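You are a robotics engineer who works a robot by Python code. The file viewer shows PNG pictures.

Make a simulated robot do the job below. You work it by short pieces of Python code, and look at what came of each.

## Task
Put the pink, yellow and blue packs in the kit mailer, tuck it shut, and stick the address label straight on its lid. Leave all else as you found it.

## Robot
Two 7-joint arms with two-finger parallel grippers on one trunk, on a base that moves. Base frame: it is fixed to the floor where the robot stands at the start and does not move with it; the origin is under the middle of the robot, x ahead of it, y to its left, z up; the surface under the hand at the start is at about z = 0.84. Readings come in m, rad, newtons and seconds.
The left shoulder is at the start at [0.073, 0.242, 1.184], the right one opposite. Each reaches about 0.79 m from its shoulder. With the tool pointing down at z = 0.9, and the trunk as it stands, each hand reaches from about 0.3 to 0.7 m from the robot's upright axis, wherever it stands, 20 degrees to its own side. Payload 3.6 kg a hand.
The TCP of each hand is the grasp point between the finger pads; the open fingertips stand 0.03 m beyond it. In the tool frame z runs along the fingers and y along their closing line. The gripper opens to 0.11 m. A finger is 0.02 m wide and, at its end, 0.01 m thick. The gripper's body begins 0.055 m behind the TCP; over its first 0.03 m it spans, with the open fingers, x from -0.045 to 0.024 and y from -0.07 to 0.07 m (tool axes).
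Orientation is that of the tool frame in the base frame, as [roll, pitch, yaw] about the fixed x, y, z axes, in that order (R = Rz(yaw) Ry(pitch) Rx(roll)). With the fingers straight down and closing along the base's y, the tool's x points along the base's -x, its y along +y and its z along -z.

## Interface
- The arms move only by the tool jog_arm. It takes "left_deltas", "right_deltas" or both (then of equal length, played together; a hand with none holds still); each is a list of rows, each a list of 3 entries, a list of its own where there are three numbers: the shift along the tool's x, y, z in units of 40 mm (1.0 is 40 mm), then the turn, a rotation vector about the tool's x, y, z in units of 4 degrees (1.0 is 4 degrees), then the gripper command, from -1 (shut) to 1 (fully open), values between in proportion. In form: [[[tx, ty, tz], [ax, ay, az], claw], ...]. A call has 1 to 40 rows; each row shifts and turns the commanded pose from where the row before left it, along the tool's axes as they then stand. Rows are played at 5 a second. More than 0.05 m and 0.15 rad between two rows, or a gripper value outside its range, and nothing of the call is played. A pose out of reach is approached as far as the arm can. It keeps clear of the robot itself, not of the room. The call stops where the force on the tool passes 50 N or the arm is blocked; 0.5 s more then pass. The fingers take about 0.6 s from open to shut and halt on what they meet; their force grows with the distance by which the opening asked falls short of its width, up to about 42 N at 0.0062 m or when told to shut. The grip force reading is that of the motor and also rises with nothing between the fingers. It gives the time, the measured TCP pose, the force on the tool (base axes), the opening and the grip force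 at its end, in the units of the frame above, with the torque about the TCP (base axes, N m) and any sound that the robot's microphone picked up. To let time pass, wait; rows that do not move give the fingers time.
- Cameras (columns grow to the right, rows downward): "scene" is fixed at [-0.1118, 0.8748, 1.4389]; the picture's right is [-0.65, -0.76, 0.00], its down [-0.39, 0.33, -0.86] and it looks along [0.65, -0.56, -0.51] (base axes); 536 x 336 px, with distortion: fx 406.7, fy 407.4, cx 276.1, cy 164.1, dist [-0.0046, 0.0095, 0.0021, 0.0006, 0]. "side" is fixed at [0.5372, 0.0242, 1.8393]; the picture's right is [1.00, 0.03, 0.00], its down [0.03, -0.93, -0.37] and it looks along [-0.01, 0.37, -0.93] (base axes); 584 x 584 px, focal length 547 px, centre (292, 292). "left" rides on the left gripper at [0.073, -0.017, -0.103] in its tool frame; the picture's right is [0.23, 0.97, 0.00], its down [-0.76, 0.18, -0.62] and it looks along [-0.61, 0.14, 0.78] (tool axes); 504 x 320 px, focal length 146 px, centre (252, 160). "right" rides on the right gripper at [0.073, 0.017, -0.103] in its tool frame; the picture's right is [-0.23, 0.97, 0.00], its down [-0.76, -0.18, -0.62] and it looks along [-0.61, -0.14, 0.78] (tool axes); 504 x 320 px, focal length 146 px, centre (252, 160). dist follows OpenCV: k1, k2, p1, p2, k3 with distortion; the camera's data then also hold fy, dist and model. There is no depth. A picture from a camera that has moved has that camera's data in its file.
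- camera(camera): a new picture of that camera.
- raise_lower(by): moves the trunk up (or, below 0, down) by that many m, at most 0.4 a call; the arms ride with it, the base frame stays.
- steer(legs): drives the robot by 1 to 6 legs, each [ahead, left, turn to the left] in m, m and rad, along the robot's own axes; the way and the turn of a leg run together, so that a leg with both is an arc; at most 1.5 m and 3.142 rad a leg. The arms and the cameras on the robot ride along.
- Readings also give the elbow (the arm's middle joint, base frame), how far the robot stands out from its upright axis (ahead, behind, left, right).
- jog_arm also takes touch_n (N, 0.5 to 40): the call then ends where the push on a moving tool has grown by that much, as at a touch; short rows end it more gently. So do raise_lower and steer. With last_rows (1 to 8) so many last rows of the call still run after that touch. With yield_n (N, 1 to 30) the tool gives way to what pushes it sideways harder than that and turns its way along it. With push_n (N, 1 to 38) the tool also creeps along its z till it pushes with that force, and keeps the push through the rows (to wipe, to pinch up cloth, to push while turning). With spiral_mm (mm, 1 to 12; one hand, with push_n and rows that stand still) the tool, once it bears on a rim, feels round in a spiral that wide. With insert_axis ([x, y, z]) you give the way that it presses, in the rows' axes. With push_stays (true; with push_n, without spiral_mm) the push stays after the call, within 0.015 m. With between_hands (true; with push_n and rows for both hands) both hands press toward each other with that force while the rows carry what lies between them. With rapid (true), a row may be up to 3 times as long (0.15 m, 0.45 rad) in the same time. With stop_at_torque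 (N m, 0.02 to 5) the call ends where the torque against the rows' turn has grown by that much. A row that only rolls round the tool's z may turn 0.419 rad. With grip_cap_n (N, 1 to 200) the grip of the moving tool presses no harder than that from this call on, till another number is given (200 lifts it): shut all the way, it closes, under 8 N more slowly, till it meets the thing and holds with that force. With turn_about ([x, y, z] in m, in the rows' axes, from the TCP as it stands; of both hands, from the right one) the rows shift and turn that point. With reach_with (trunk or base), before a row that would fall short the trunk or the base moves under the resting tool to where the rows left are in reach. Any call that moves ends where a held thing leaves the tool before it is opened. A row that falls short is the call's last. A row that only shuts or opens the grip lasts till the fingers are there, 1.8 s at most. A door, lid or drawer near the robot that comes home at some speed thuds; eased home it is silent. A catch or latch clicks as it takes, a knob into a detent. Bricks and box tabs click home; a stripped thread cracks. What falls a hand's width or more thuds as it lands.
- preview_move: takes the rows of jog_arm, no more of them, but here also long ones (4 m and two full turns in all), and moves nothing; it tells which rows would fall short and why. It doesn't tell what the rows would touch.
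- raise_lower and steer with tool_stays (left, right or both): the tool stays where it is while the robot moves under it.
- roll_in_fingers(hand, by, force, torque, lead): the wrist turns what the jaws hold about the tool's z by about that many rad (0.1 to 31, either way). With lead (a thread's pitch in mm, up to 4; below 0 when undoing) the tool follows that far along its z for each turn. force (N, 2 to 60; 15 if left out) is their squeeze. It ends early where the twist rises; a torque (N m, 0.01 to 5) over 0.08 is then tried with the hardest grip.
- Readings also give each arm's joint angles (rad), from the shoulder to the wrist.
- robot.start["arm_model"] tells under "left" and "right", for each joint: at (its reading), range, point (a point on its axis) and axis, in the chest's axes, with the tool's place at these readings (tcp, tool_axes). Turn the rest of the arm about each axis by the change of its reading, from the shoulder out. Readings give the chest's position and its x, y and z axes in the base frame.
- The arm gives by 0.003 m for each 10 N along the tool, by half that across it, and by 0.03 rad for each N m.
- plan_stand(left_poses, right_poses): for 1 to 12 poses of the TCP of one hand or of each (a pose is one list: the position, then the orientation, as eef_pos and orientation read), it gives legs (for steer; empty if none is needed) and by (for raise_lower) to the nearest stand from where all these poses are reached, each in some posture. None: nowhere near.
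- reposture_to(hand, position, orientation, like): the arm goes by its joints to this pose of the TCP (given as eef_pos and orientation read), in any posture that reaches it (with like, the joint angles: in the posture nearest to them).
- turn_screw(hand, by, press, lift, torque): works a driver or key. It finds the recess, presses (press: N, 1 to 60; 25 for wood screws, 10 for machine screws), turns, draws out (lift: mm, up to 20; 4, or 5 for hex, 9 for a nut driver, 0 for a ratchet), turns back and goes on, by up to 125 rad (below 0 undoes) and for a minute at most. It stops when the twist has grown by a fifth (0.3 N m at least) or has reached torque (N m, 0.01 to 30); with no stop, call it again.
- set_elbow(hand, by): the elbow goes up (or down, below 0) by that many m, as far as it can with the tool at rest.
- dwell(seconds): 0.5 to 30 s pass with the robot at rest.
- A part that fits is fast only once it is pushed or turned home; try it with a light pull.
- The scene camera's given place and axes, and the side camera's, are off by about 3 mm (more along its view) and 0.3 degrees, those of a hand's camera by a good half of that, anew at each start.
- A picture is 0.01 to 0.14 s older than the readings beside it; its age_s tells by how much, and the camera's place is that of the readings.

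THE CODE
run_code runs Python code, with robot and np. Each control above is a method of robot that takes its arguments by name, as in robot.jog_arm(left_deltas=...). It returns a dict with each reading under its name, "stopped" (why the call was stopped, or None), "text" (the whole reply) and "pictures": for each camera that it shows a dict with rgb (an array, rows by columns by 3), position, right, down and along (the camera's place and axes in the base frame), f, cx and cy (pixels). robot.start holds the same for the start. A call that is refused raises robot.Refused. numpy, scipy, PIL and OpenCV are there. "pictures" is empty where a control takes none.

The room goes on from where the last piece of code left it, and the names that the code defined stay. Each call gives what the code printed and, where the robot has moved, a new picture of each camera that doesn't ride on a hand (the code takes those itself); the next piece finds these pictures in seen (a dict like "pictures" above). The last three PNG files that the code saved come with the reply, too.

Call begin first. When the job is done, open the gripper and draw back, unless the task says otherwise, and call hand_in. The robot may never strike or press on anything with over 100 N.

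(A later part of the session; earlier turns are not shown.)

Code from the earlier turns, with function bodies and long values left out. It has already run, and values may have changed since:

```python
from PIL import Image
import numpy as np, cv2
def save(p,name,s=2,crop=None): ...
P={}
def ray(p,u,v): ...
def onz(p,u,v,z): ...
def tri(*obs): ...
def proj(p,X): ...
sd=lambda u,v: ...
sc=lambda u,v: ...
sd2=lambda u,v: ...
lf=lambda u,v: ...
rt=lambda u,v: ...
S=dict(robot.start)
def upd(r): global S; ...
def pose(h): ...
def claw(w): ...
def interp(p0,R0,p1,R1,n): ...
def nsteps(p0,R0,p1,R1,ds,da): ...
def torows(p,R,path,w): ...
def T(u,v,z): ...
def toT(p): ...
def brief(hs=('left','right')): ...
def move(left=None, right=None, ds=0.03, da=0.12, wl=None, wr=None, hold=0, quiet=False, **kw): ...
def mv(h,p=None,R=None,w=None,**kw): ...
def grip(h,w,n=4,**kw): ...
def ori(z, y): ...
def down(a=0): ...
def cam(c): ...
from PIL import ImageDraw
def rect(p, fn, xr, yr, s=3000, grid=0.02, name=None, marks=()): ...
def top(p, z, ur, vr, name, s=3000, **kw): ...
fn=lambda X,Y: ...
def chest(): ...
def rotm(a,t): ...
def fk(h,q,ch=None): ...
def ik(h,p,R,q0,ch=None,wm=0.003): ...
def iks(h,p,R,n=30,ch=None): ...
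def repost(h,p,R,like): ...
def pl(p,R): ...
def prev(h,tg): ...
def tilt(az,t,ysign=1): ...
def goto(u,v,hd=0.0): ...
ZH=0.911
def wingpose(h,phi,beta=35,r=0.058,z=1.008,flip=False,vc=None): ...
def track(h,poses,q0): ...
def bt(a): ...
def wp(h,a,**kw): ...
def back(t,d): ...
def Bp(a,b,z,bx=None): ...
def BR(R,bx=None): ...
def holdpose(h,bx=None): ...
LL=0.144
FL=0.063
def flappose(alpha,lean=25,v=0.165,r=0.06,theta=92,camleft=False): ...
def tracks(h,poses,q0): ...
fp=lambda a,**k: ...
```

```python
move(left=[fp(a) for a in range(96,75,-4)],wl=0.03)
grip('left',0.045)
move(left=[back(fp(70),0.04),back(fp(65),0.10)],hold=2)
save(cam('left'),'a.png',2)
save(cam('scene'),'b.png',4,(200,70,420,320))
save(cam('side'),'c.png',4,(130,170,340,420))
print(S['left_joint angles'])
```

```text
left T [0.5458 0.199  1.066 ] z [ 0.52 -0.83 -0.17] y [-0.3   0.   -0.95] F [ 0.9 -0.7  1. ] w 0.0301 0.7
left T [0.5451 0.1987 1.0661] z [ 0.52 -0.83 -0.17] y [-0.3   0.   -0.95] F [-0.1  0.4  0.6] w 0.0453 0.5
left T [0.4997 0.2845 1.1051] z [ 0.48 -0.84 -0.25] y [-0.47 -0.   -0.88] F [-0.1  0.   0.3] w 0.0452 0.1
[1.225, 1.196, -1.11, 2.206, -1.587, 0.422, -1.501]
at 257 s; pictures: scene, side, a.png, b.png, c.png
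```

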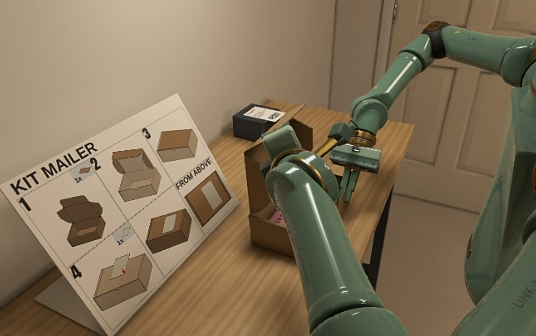

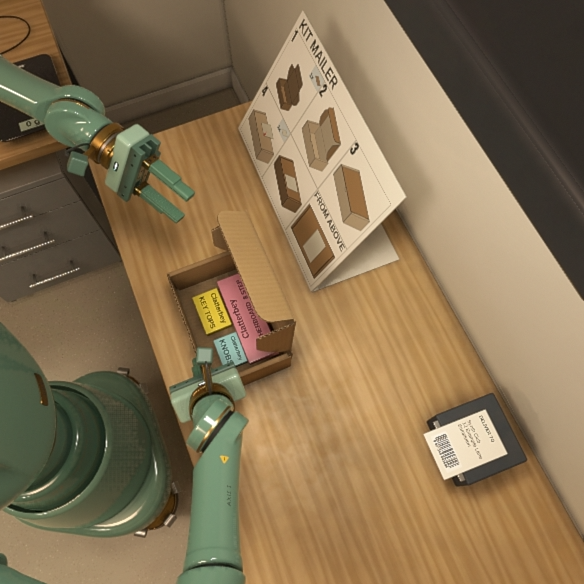

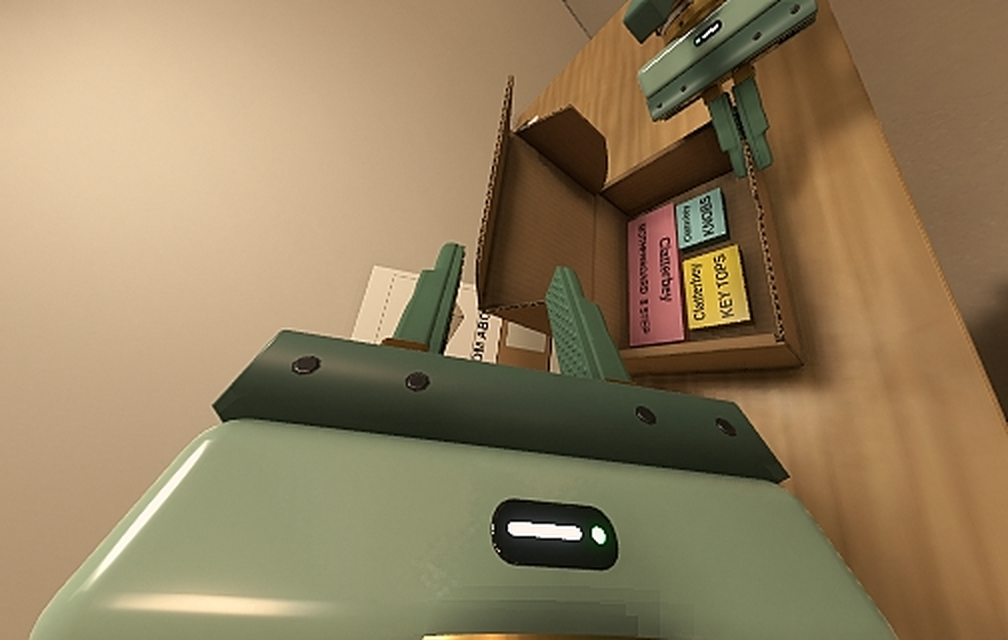

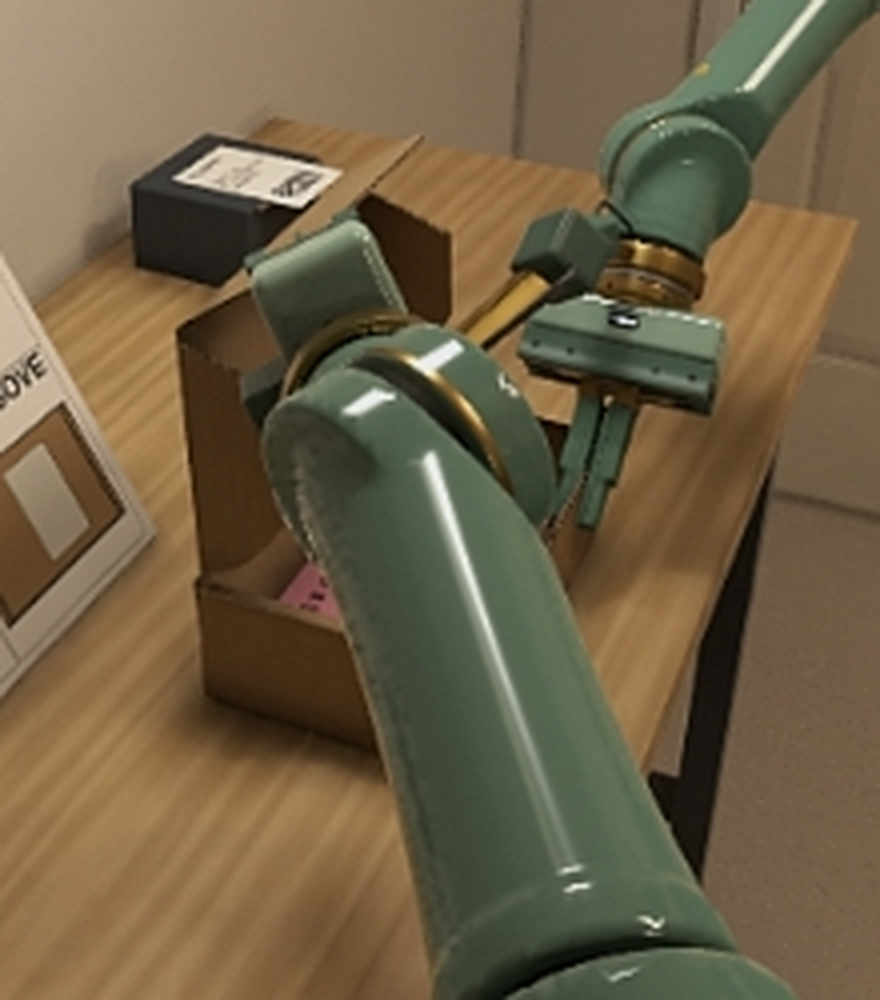

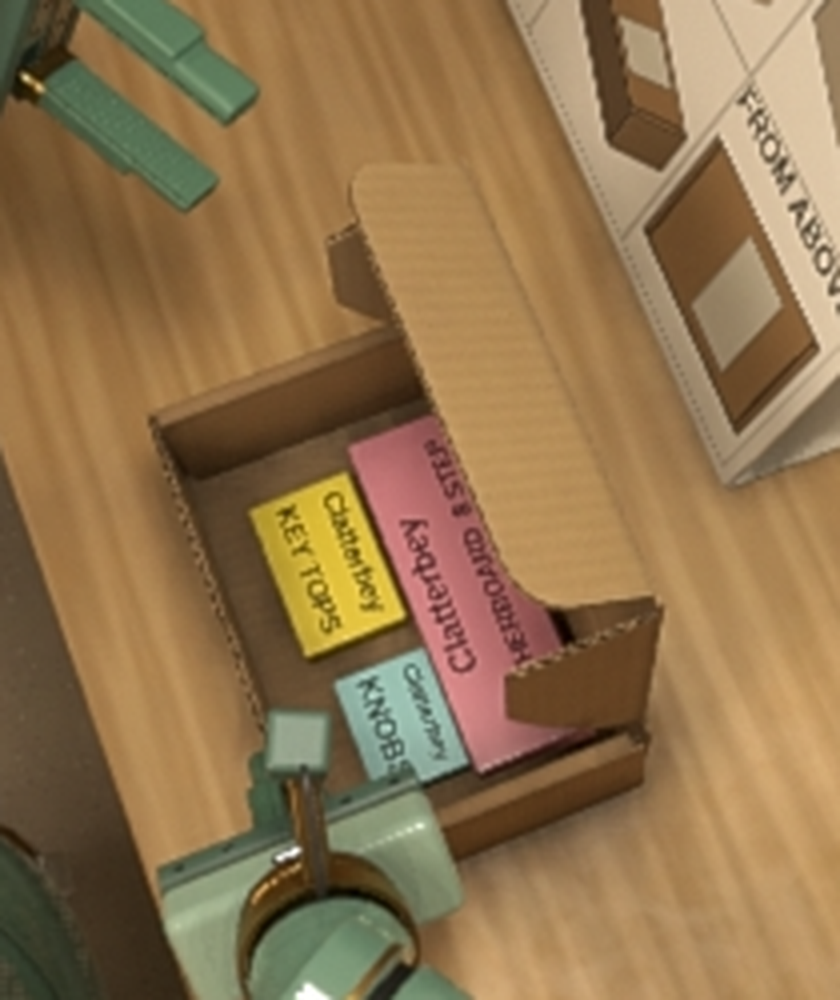

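```python
def model(th,al,pl_=92,pr=92,bx=None,dh=0.0):
    L=[]
    B=lambda a,b,z:Bp(a,b,z,bx)
    for z in (0.84,ZH): L.append([B(0,-.117,z),B(0,.117,z),B(.147,.117,z),B(.147,-.117,z),B(0,-.117,z)])
    t=np.radians(th);e=np.array([-np.cos(t),0,np.sin(t)]);n=np.array([-np.sin(t),0,-np.cos(t)]);ev=np.array([0,1.,0]);H=np.array([.147+dh,0,ZH])
    f=lambda x:B(*x)
    L.append([f(H+ev*.106),f(H+ev*.106+e*LL),f(H-ev*.106+e*LL),f(H-ev*.106),f(H+ev*.106)])
    a=np.radians(al);d=e*np.cos(a)+n*np.sin(a);C=H+e*LL
    L.append([f(C+ev*b+d*r) for b,r in [(.102,0),(.102,.048),(.098,.059),(.087,.063),(-.087,.063),(-.098,.059),(-.102,.048),(-.102,0)]])
    for s,p in ((1,pl_),(-1,pr)):
        p=np.radians(p);w=s*ev*np.cos(p)+n*np.sin(p)
        L.append([f(H+s*ev*.106+w*r+e*h) for r,h in [(0,.001),(.012,.003),(.03,.013),(.045,.028),(.058,.05),(.062,.065),(.062,.114),(0,.137)]])
    return L
def over(p,L,name,s=4,crop=None):
    im=Image.fromarray(p['rgb']);crop=crop or (0,0,im.width,im.height);im=im.crop(crop)
    im=im.resize((int(im.width*s),int(im.height*s)),Image.LANCZOS);d=ImageDraw.Draw(im)
    for l in L:
        q=(proj(p,np.array(l))-crop[:2])*s; d.line([tuple(x) for x in q],fill=(0,255,255),width=1)
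    im.save(name)
CS=(130,170,340,420);CC=(200,70,420,320)
L=model(98,63)
over(P['side'],L,'a.png',4,CS);over(P['scene'],L,'b.png',4,CC);over(P['left'],L,'c.png',4,(200,0,440,200))
```

```text
at 257 s; pictures: a.png, b.png, c.png
```

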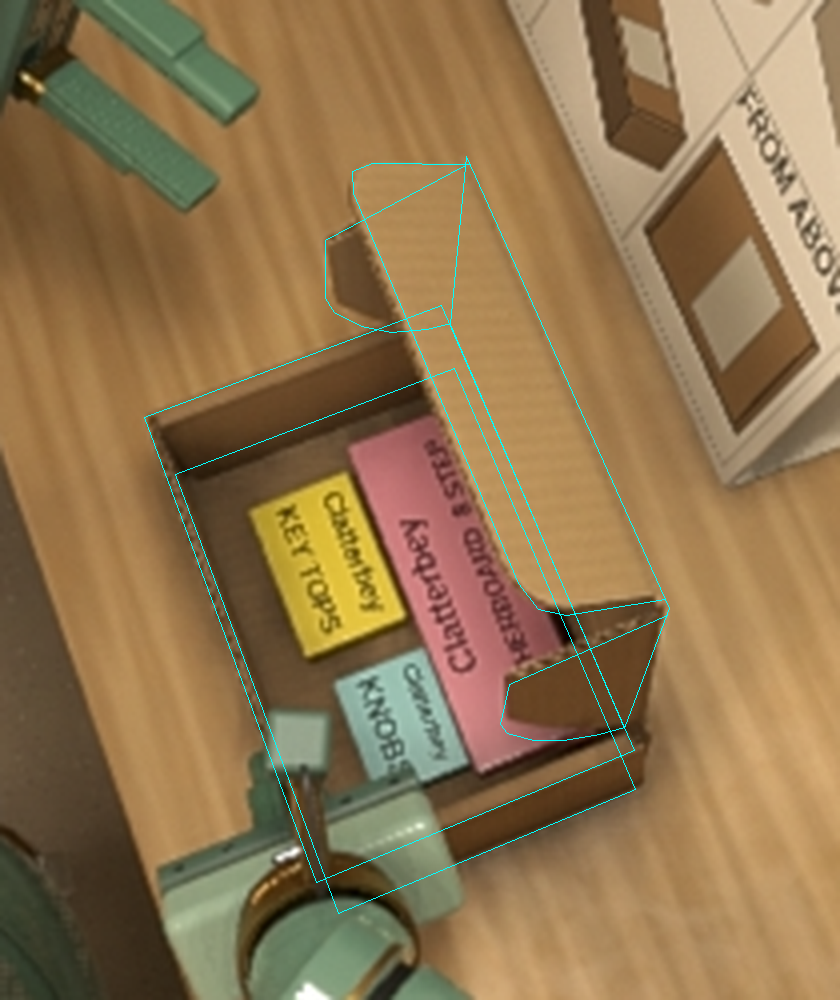

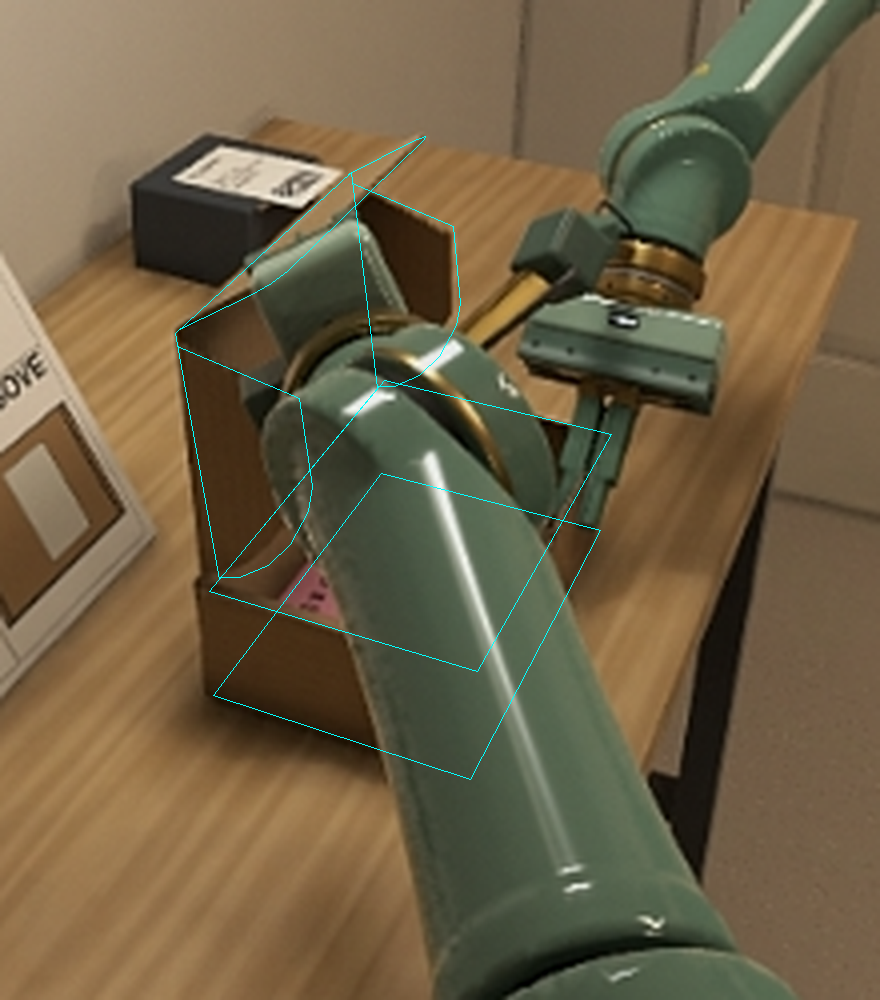

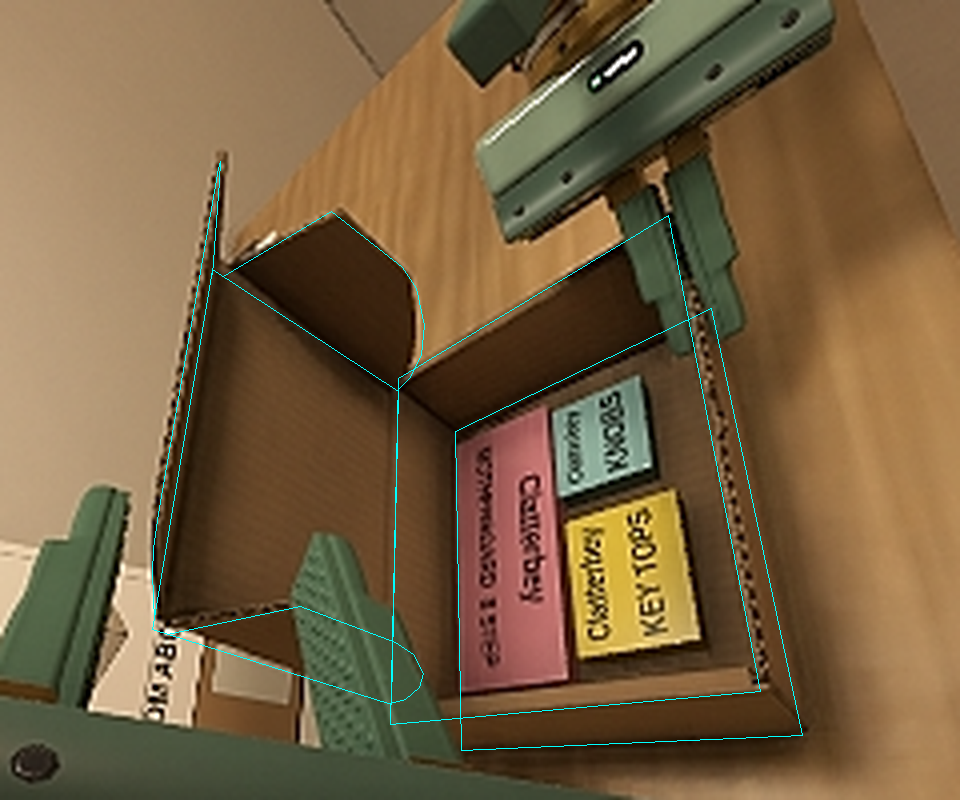

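```python
def uz(th,al):
    t=np.radians(th);a=np.radians(al)
    e=np.array([-np.cos(t),np.sin(t)]);n=np.array([-np.sin(t),-np.cos(t)])
    d=e*np.cos(a)+n*np.sin(a); m=e*np.sin(a)-n*np.cos(a)
    C=np.array([0.148,ZH])+e*LL
    return e,n,d,m,C
def toolA(A,pitch,w,b0=0.0):
    # A: inner tip edge of the rear finger (box a, z); pitch below the horizontal, pointing away from the robot
    p=np.radians(pitch);z=np.array([np.cos(p),-np.sin(p)]);y=np.array([-np.sin(p),-np.cos(p)])
    c=A+y*w/2-z*0.03
    return Bp(c[0],b0,c[1]),BR(ori([z[0],0,z[1]],[y[0],0,y[1]]))
def lidA(th,a=0.03,gap=0.0):
    e,n,d,m,C=uz(th,60); return C-e*a-n*(0.0015+gap)
def strad(th,al,a=0.055,b=0.045,gap=0.0):
    e,n,d,m,C=uz(th,al);A=C-e*a-n*0.0015;B=C+d*b+m*(0.0015+gap)
    w=np.linalg.norm(B-A);y=(B-A)/w;pitch=np.degrees(np.arctan2(-y[0],-y[1]))
    return A,B,pitch,w
for th,al in [(45,62),(40,62),(40,80),(38,95),(35,105),(30,106),(25,106),(22,106),(20,106)]:
    A,B,pi,w=strad(th,al);e,n,d,m,C=uz(th,al);print(th,al,'B',B,'pitch %.1f w %.3f'%(pi,w),'tip',C+d*FL)
ps=[toolA(lidA(t),90,0.11) for t in (97,80,60,45)]
for th,al in [(40,62),(38,95),(30,106),(22,106)]:
    A,B,pi,w=strad(th,al);ps.append(toolA(A,pi,w))
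track('left',ps,[1.9,0.4,-1.7,1.5,-1.8,1.7,-1])
print('right'); track('right',[(Bp(0.16,0,0.905),down(180)),(Bp(0.17,-0.2,0.95),down(180))],[1.9,0.4,-1.7,1.5,-1.8,1.7,0.5])
```

```text
45 62 B [0.0027 1.0011] pitch 107.4 w 0.087 tip [-0.0141  0.9944]
40 62 B [-0.0046  0.9881] pitch 102.4 w 0.087 tip [-0.0207  0.98  ]
40 80 B [0.0023 0.9758] pitch 94.7 w 0.079 tip [-0.0106  0.9631]
38 95 B [0.0088 0.9627] pitch 86.5 w 0.070 tip [0.0002 0.9468]
35 105 B [0.0132 0.9518] pitch 79.6 w 0.064 tip [0.0085 0.9344]
30 106 B [0.011  0.9397] pitch 74.3 w 0.063 tip [0.0081 0.9219]
25 106 B [0.009  0.9276] pitch 69.3 w 0.063 tip [0.0076 0.9096]
22 106 B [0.0083 0.9203] pitch 66.3 w 0.063 tip [0.0079 0.9023]
20 106 B [0.008  0.9155] pitch 64.3 w 0.063 tip [0.0083 0.8974]
[ 1.98  0.1  -1.77  1.25 -1.84  1.81 -1.02] e 0.0000 m 0.51 [0.4  0.39 1.26]
[ 2.    0.16 -1.76  1.43 -1.83  1.78 -0.89] e 0.0000 m 0.56 [0.39 0.4  1.26]
[ 1.99  0.2  -1.75  1.61 -1.84  1.73 -0.73] e 0.0000 m 0.60 [0.39 0.42 1.26]
[ 1.97  0.22 -1.76  1.72 -1.86  1.69 -0.62] e 0.0000 m 0.62 [0.4  0.42 1.25]
[ 1.88  0.15 -1.76  1.4  -1.76  1.83 -0.94] e 0.0000 m 0.55 [0.4  0.4  1.23]
[ 1.92  0.2  -1.8   1.65 -1.94  1.63 -0.63] e 0.0000 m 0.60 [0.4  0.42 1.24]
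[ 1.95  0.2  -1.89  1.84 -2.14  1.51 -0.34] e 0.0000 m 0.60 [0.4  0.42 1.25]
[ 1.98  0.16 -1.98  1.95 -2.31  1.47 -0.12] e 0.0000 m 0.55 [0.4  0.41 1.25]
right
[ 1.64 -0.04 -1.79  0.85 -1.97  1.62  0.4 ] e 0.0000 m 0.36 [ 0.4  -0.06  1.15]
[ 1.76  0.5  -1.8   1.24 -1.97  1.66  0.22] e 0.0000 m 0.77 [ 0.38 -0.22  1.19]
at 257 s; pictures: none, as the robot has not moved
```

```python
t0=toolA(lidA(97,gap=0.01),90,0.11)
move(left=[(T(0.48,0.33,1.16),wp('left',20)[1]),(T(0.52,0.22,1.18),t0[1]),(t0[0]+[0,0,0.10],t0[1])],wl=0.11,hold=1)
move(left=t0,ds=0.008,touch_n=3)
save(cam('left'),'a.png',2)
if not S['stopped']:
    move(left=[toolA(lidA(t),90,0.11) for t in np.arange(97,71,-2.5)],touch_n=6)
L=model(72,62)
over(cam('left'),L,'b.png',2.5);over(cam('scene'),L,'c.png',4,CC)
```

```text
left T [0.5598 0.1423 1.1539] z [-0.  0. -1.] y [-1. -0.  0.] F [ 0.1 -0.4  0.3] w 0.1099 0.1
left T [0.5603 0.141  1.0507] z [-0. -0. -1.] y [-1. -0.  0.] F [ 0.   0.1 -0.4] w 0.1099 0.2
left T [0.5006 0.1434 1.0519] z [ 0.01 -0.   -1.  ] y [-1.    0.   -0.01] F [ 0.6 -0.5  1. ] w 0.1099 0.8
at 269 s; pictures: scene, side, a.png, b.png, c.png
```

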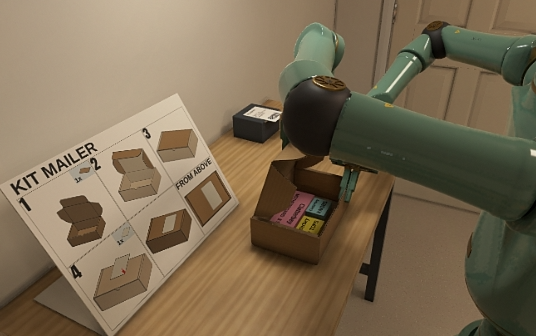

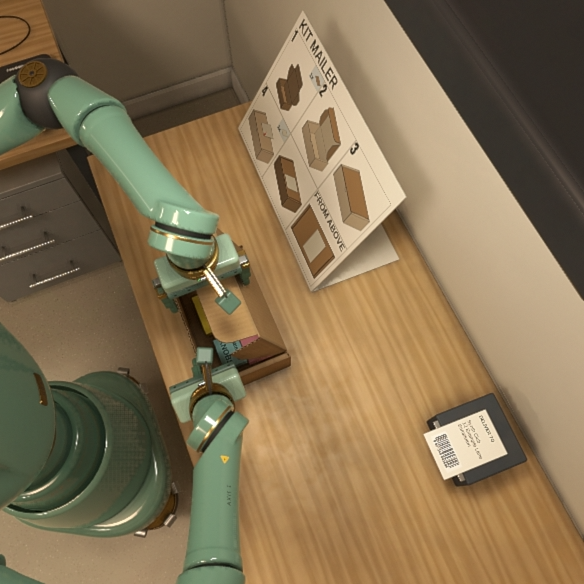

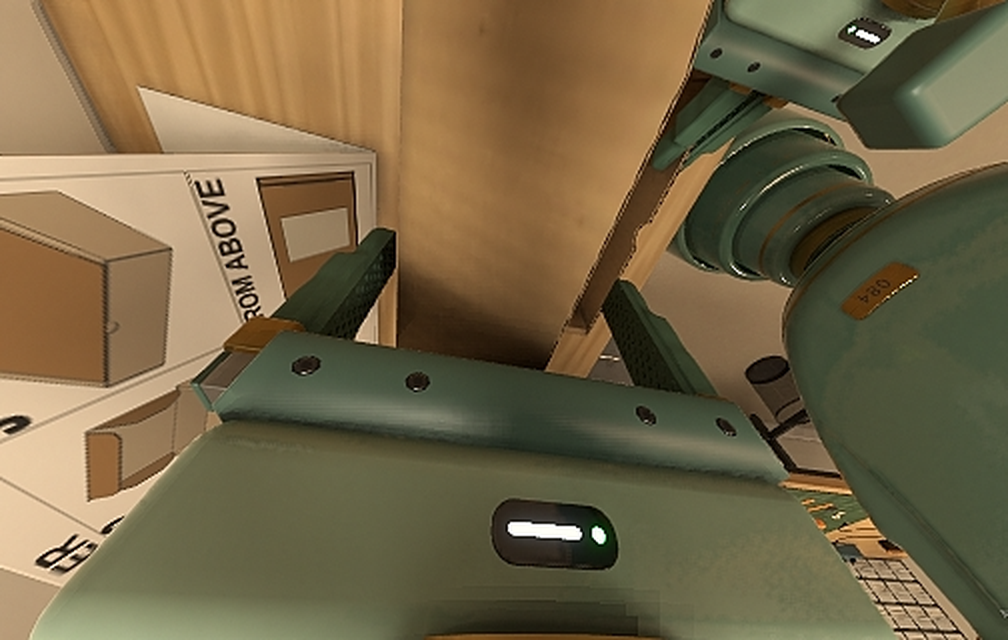

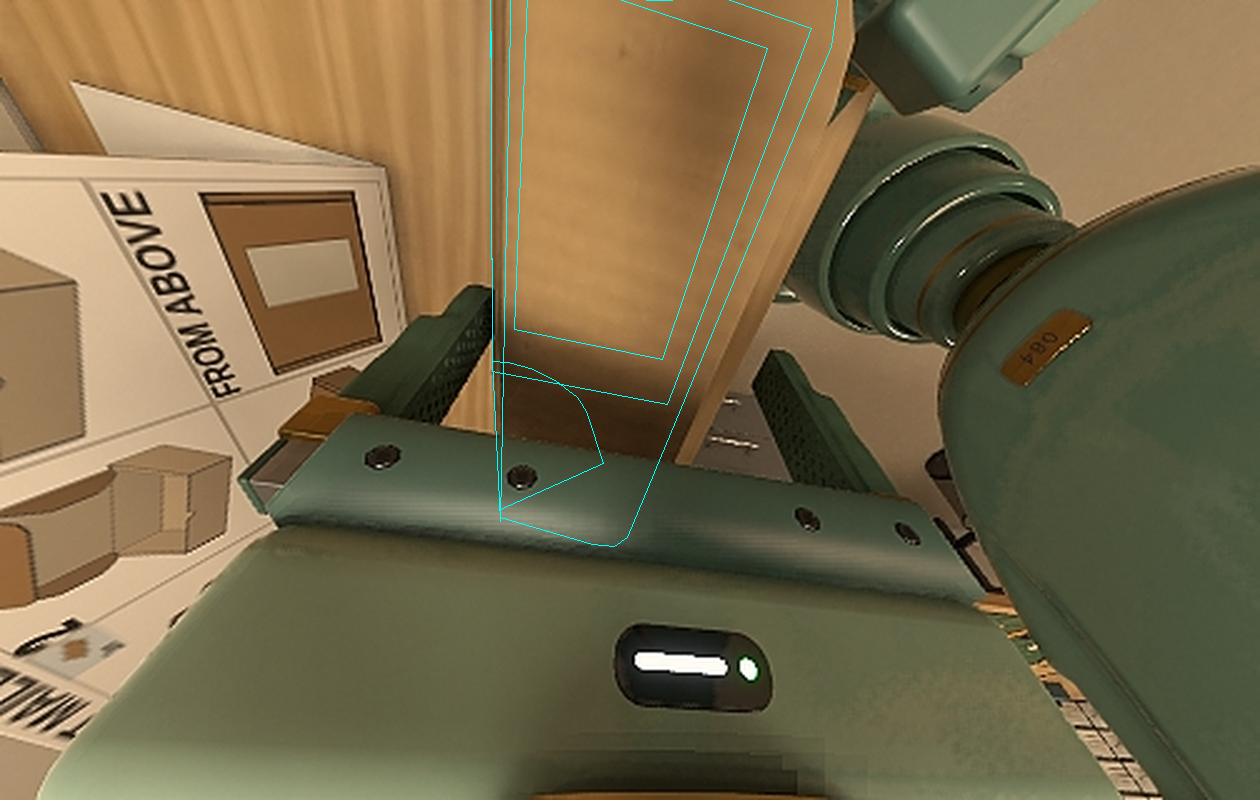

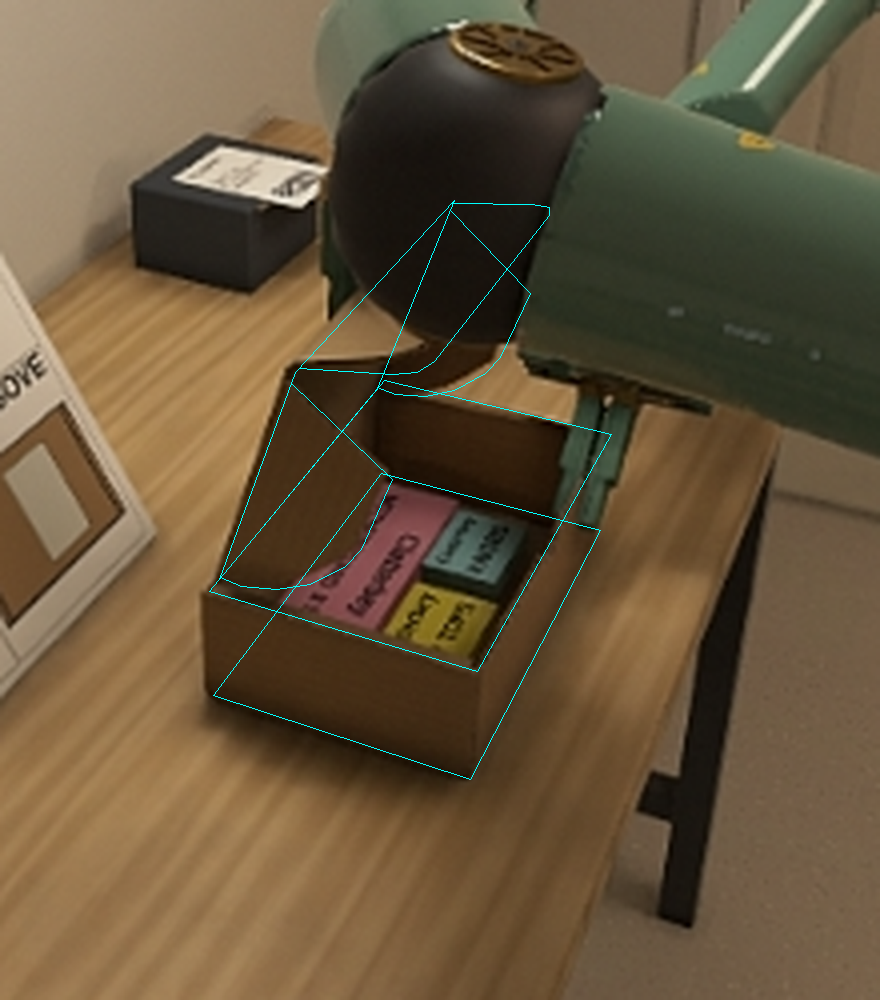

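```python
grip('right',0.025)
move(right=back(holdpose('right'),0.05),ds=0.01,touch_n=5)
move(right=(T(0.47,-0.10,0.97),ori([0,0.9,-0.43],[1,0,0])),hold=1)
over(cam('right'),model(72,62),'a.png',2.5)
move(left=[toolA(lidA(t),90,0.11) for t in np.arange(70,49,-2.5)],touch_n=5)
L=model(50,62)
over(cam('right'),L,'b.png',2.5);over(cam('scene'),L,'c.png',4,CC)
```

```text
right T [0.4401 0.0652 0.9078] z [ 0.    0.7  -0.71] y [ 1. -0.  0.] F [-0.7  0.8 -0.2] w 0.0245 0.1
right T [0.4417 0.0288 0.9421] z [ 0.    0.71 -0.7 ] y [ 1. -0. -0.] F [ 0.2  0.  -0.1] w 0.0245 0.0
right T [ 0.4693 -0.1004  0.971 ] z [ 0.    0.9  -0.44] y [ 1. -0.  0.] F [-0.8 -0.4 -0.5] w 0.0245 0.0
left T [0.4616 0.1417 1.0275] z [ 0. -0. -1.] y [-1.  0. -0.] F [0.9 0.  1.9] w 0.1101 0.0
at 276 s; pictures: scene, side, a.png, b.png, c.png
```

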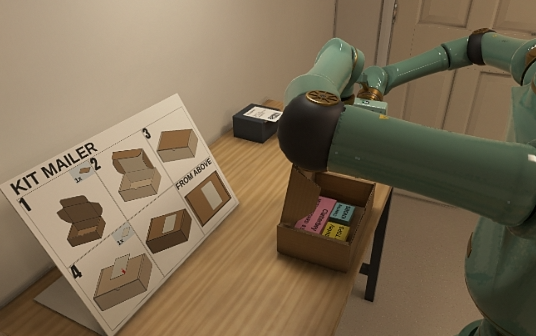

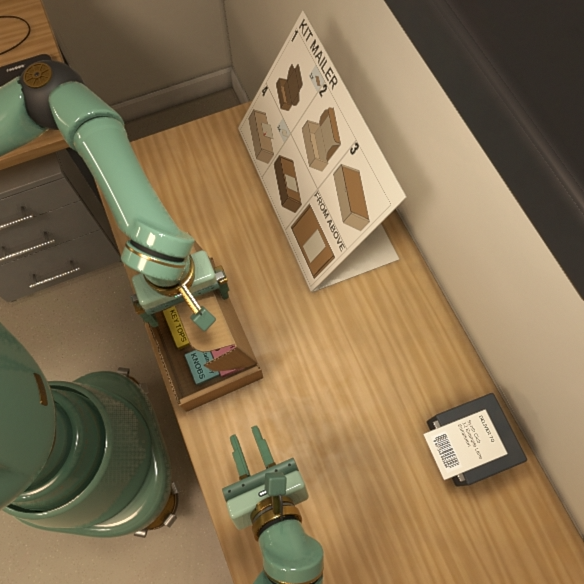

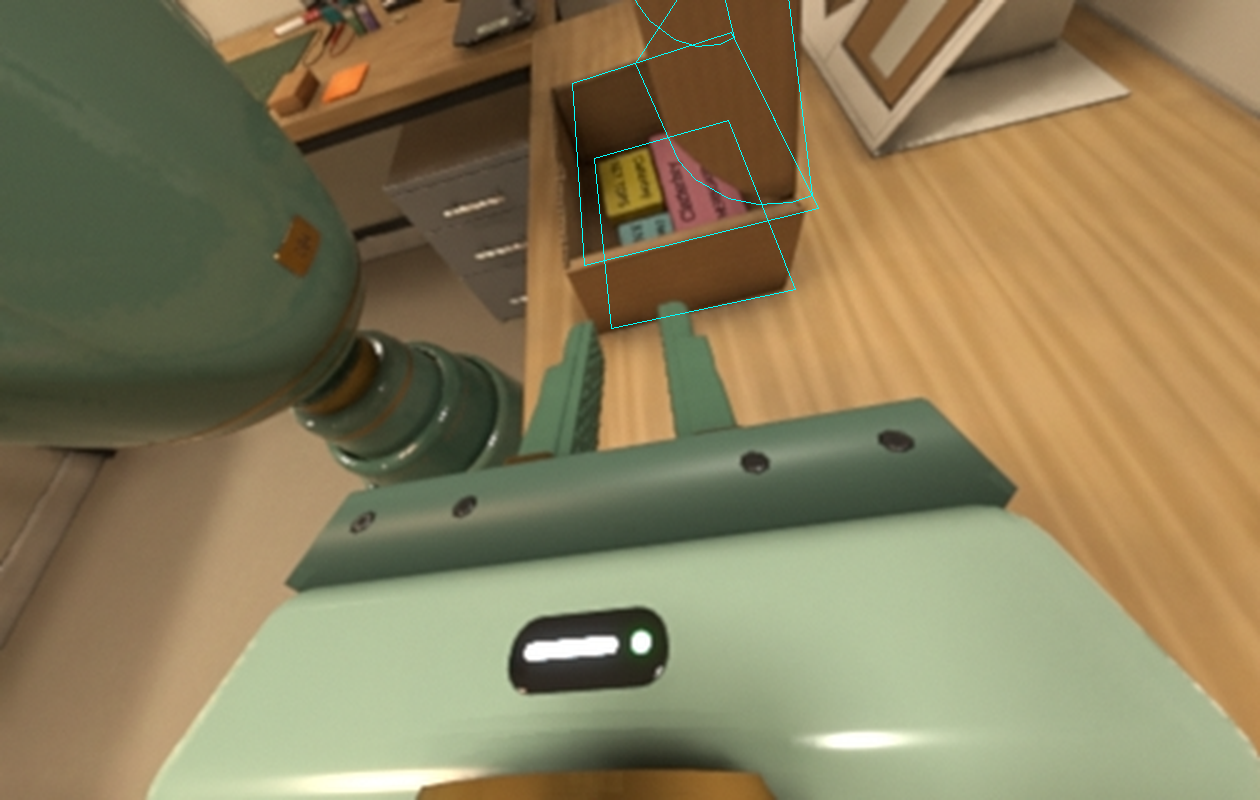

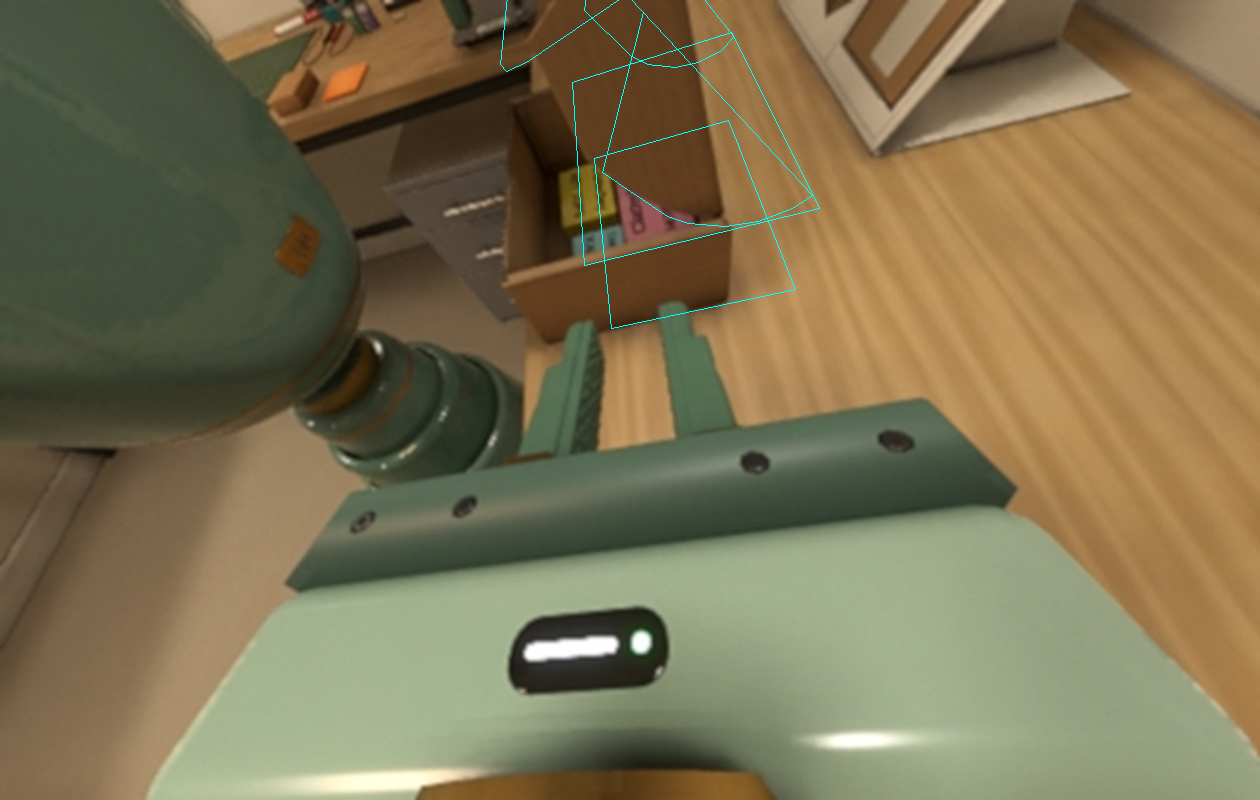

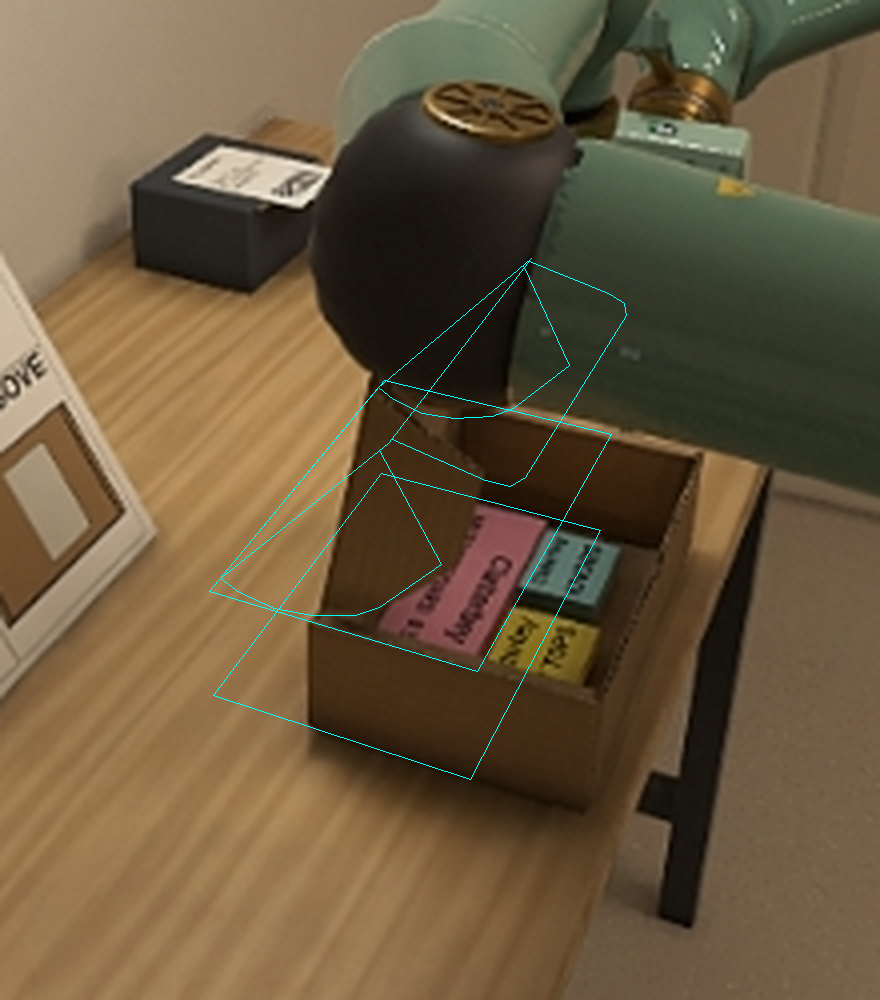

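```python
p,R=pose('left')
move(left=[(p+T(0.02,0,0),R),(p+T(0.04,0,0.01),R)],ds=0.006)
move(left=[(p+T(0.035,0,0.12),R),(T(0.42,0.38,1.2),R)])
top(cam('side'),0.911,(0.34,0.64),(-0.06,0.33),'a.png')
save(cam('scene'),'c.png',4,CC)
```

```text
left T [0.5013 0.1418 1.039 ] z [-0.  0. -1.] y [-1.  0.  0.] F [-0.1  0.4  0.3] w 0.11 0.0
left T [0.4176 0.3803 1.2009] z [ 0.01 -0.   -1.  ] y [-1.    0.   -0.01] F [ 0.   0.5 -0.3] w 0.11 0.0
at 281 s; pictures: scene, side, a.png, c.png
```

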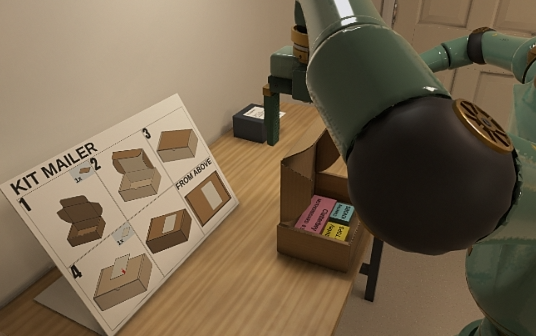

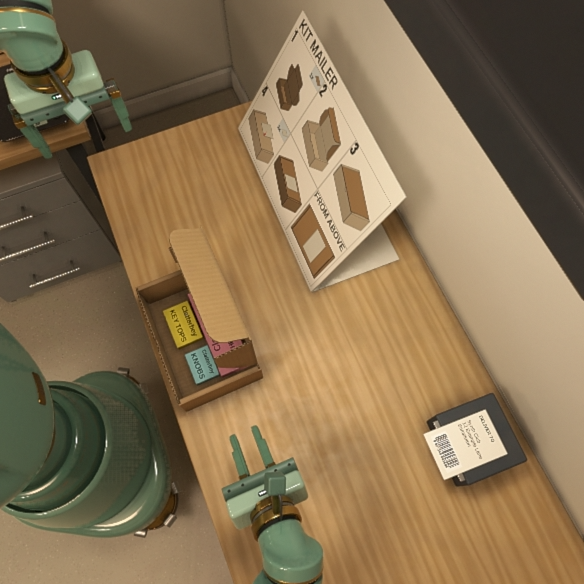

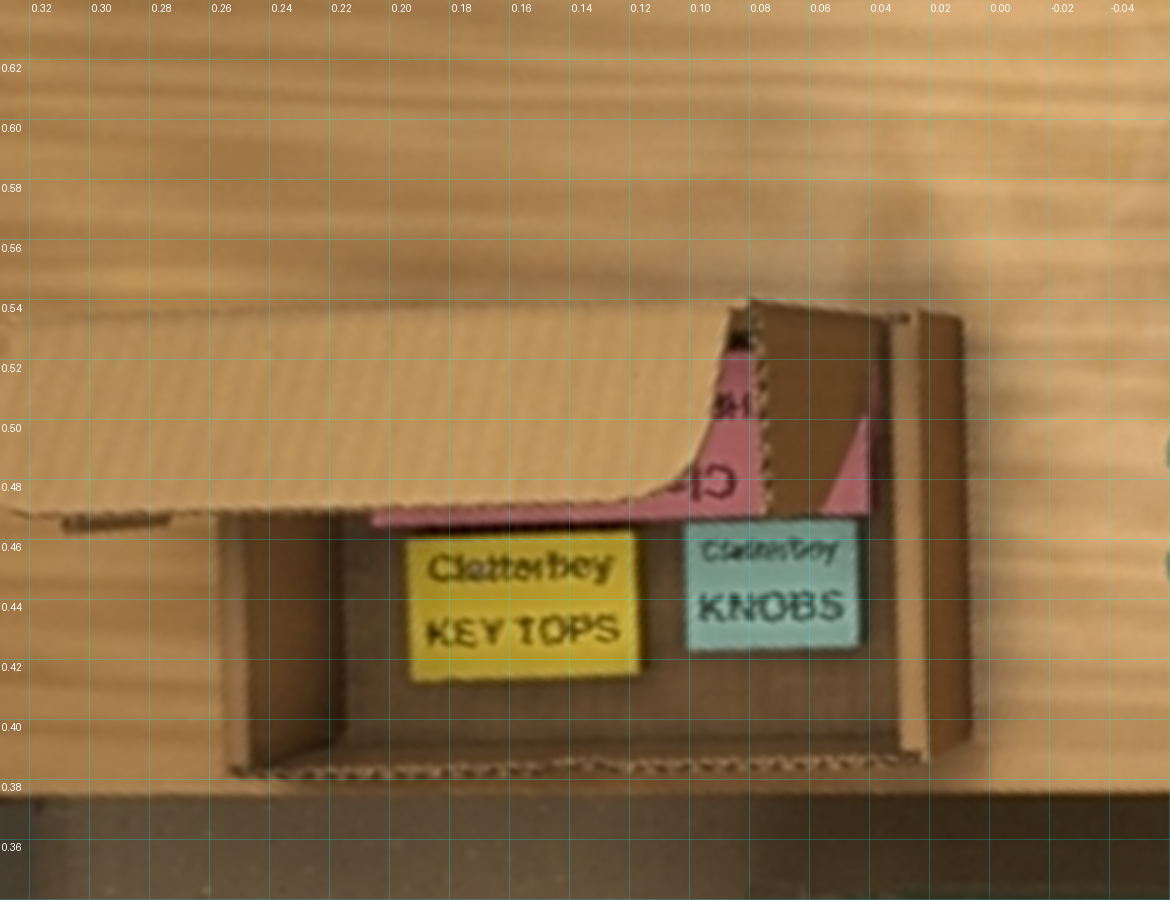

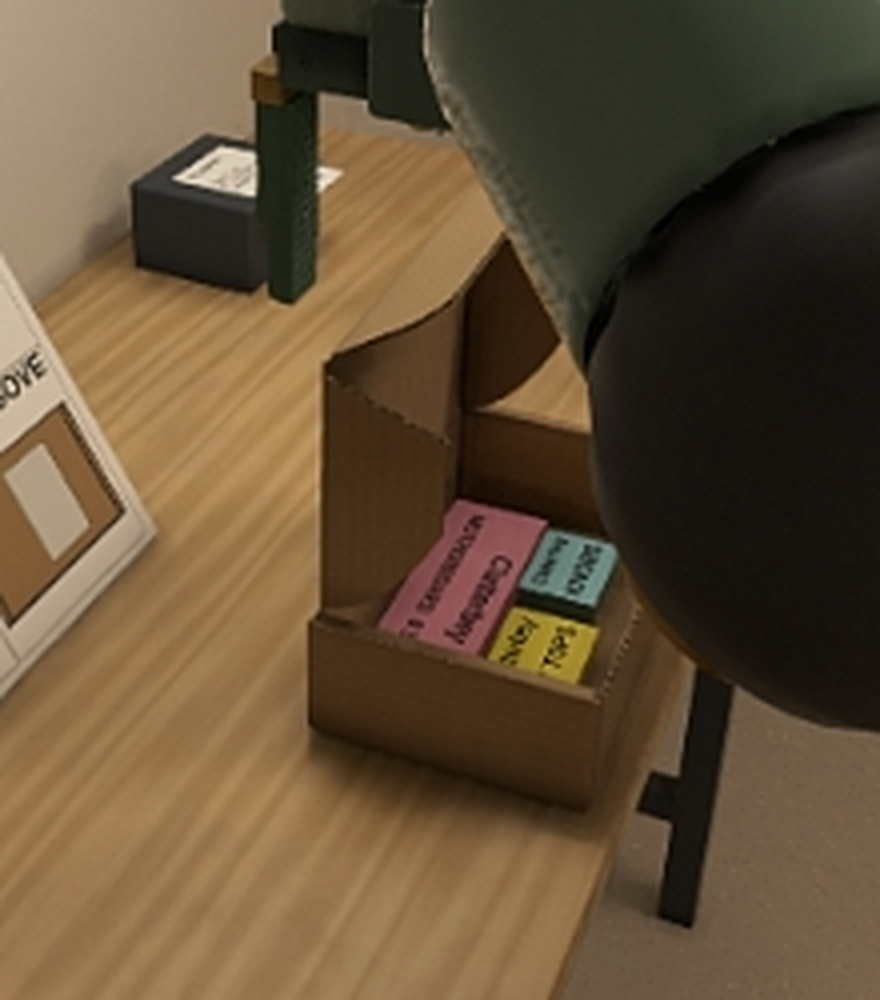

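```python
BX=[0.383,0.138,1.2]
move(right=[(back(holdpose('right'),0.10)[0],holdpose('right')[1]),back(holdpose('right'),0.06)],wr=0.035,hold=1)
save(cam('right'),'a.png',2)
move(right=holdpose('right'),ds=0.006,touch_n=3)
if not S['stopped']:
    grip('right',0.0,n=3,grip_cap_n=30)
    move(right=holdpose('right',[0.441,0.140,0]),ds=0.006,touch_n=8)
BX=[0.441,0.140,0]
L=model(86,62)
over(cam('side'),L,'b.png',4,CS);over(cam('scene'),L,'c.png',4,CC)
```

```text
right T [0.3856 0.017  0.9501] z [-0.02  0.71 -0.7 ] y [ 1.    0.02 -0.  ] F [ 0.6  0.6 -1.1] w 0.0349 0.0
right T [0.3854 0.0606 0.9081] z [-0.02  0.7  -0.71] y [ 1.    0.03 -0.  ] F [0.7 0.7 0.3] w 0.0349 0.1
right T [0.3855 0.0609 0.9079] z [-0.02  0.71 -0.71] y [1.   0.03 0.  ] F [-0.6 -1.1 -0.5] w 0.0027 25.6
right T [0.4408 0.0602 0.9068] z [ 0.    0.71 -0.71] y [ 1. -0.  0.] F [-2.3 -0.5  2.1] w 0.0028 25.9
at 291 s; pictures: scene, side, a.png, b.png, c.png
```

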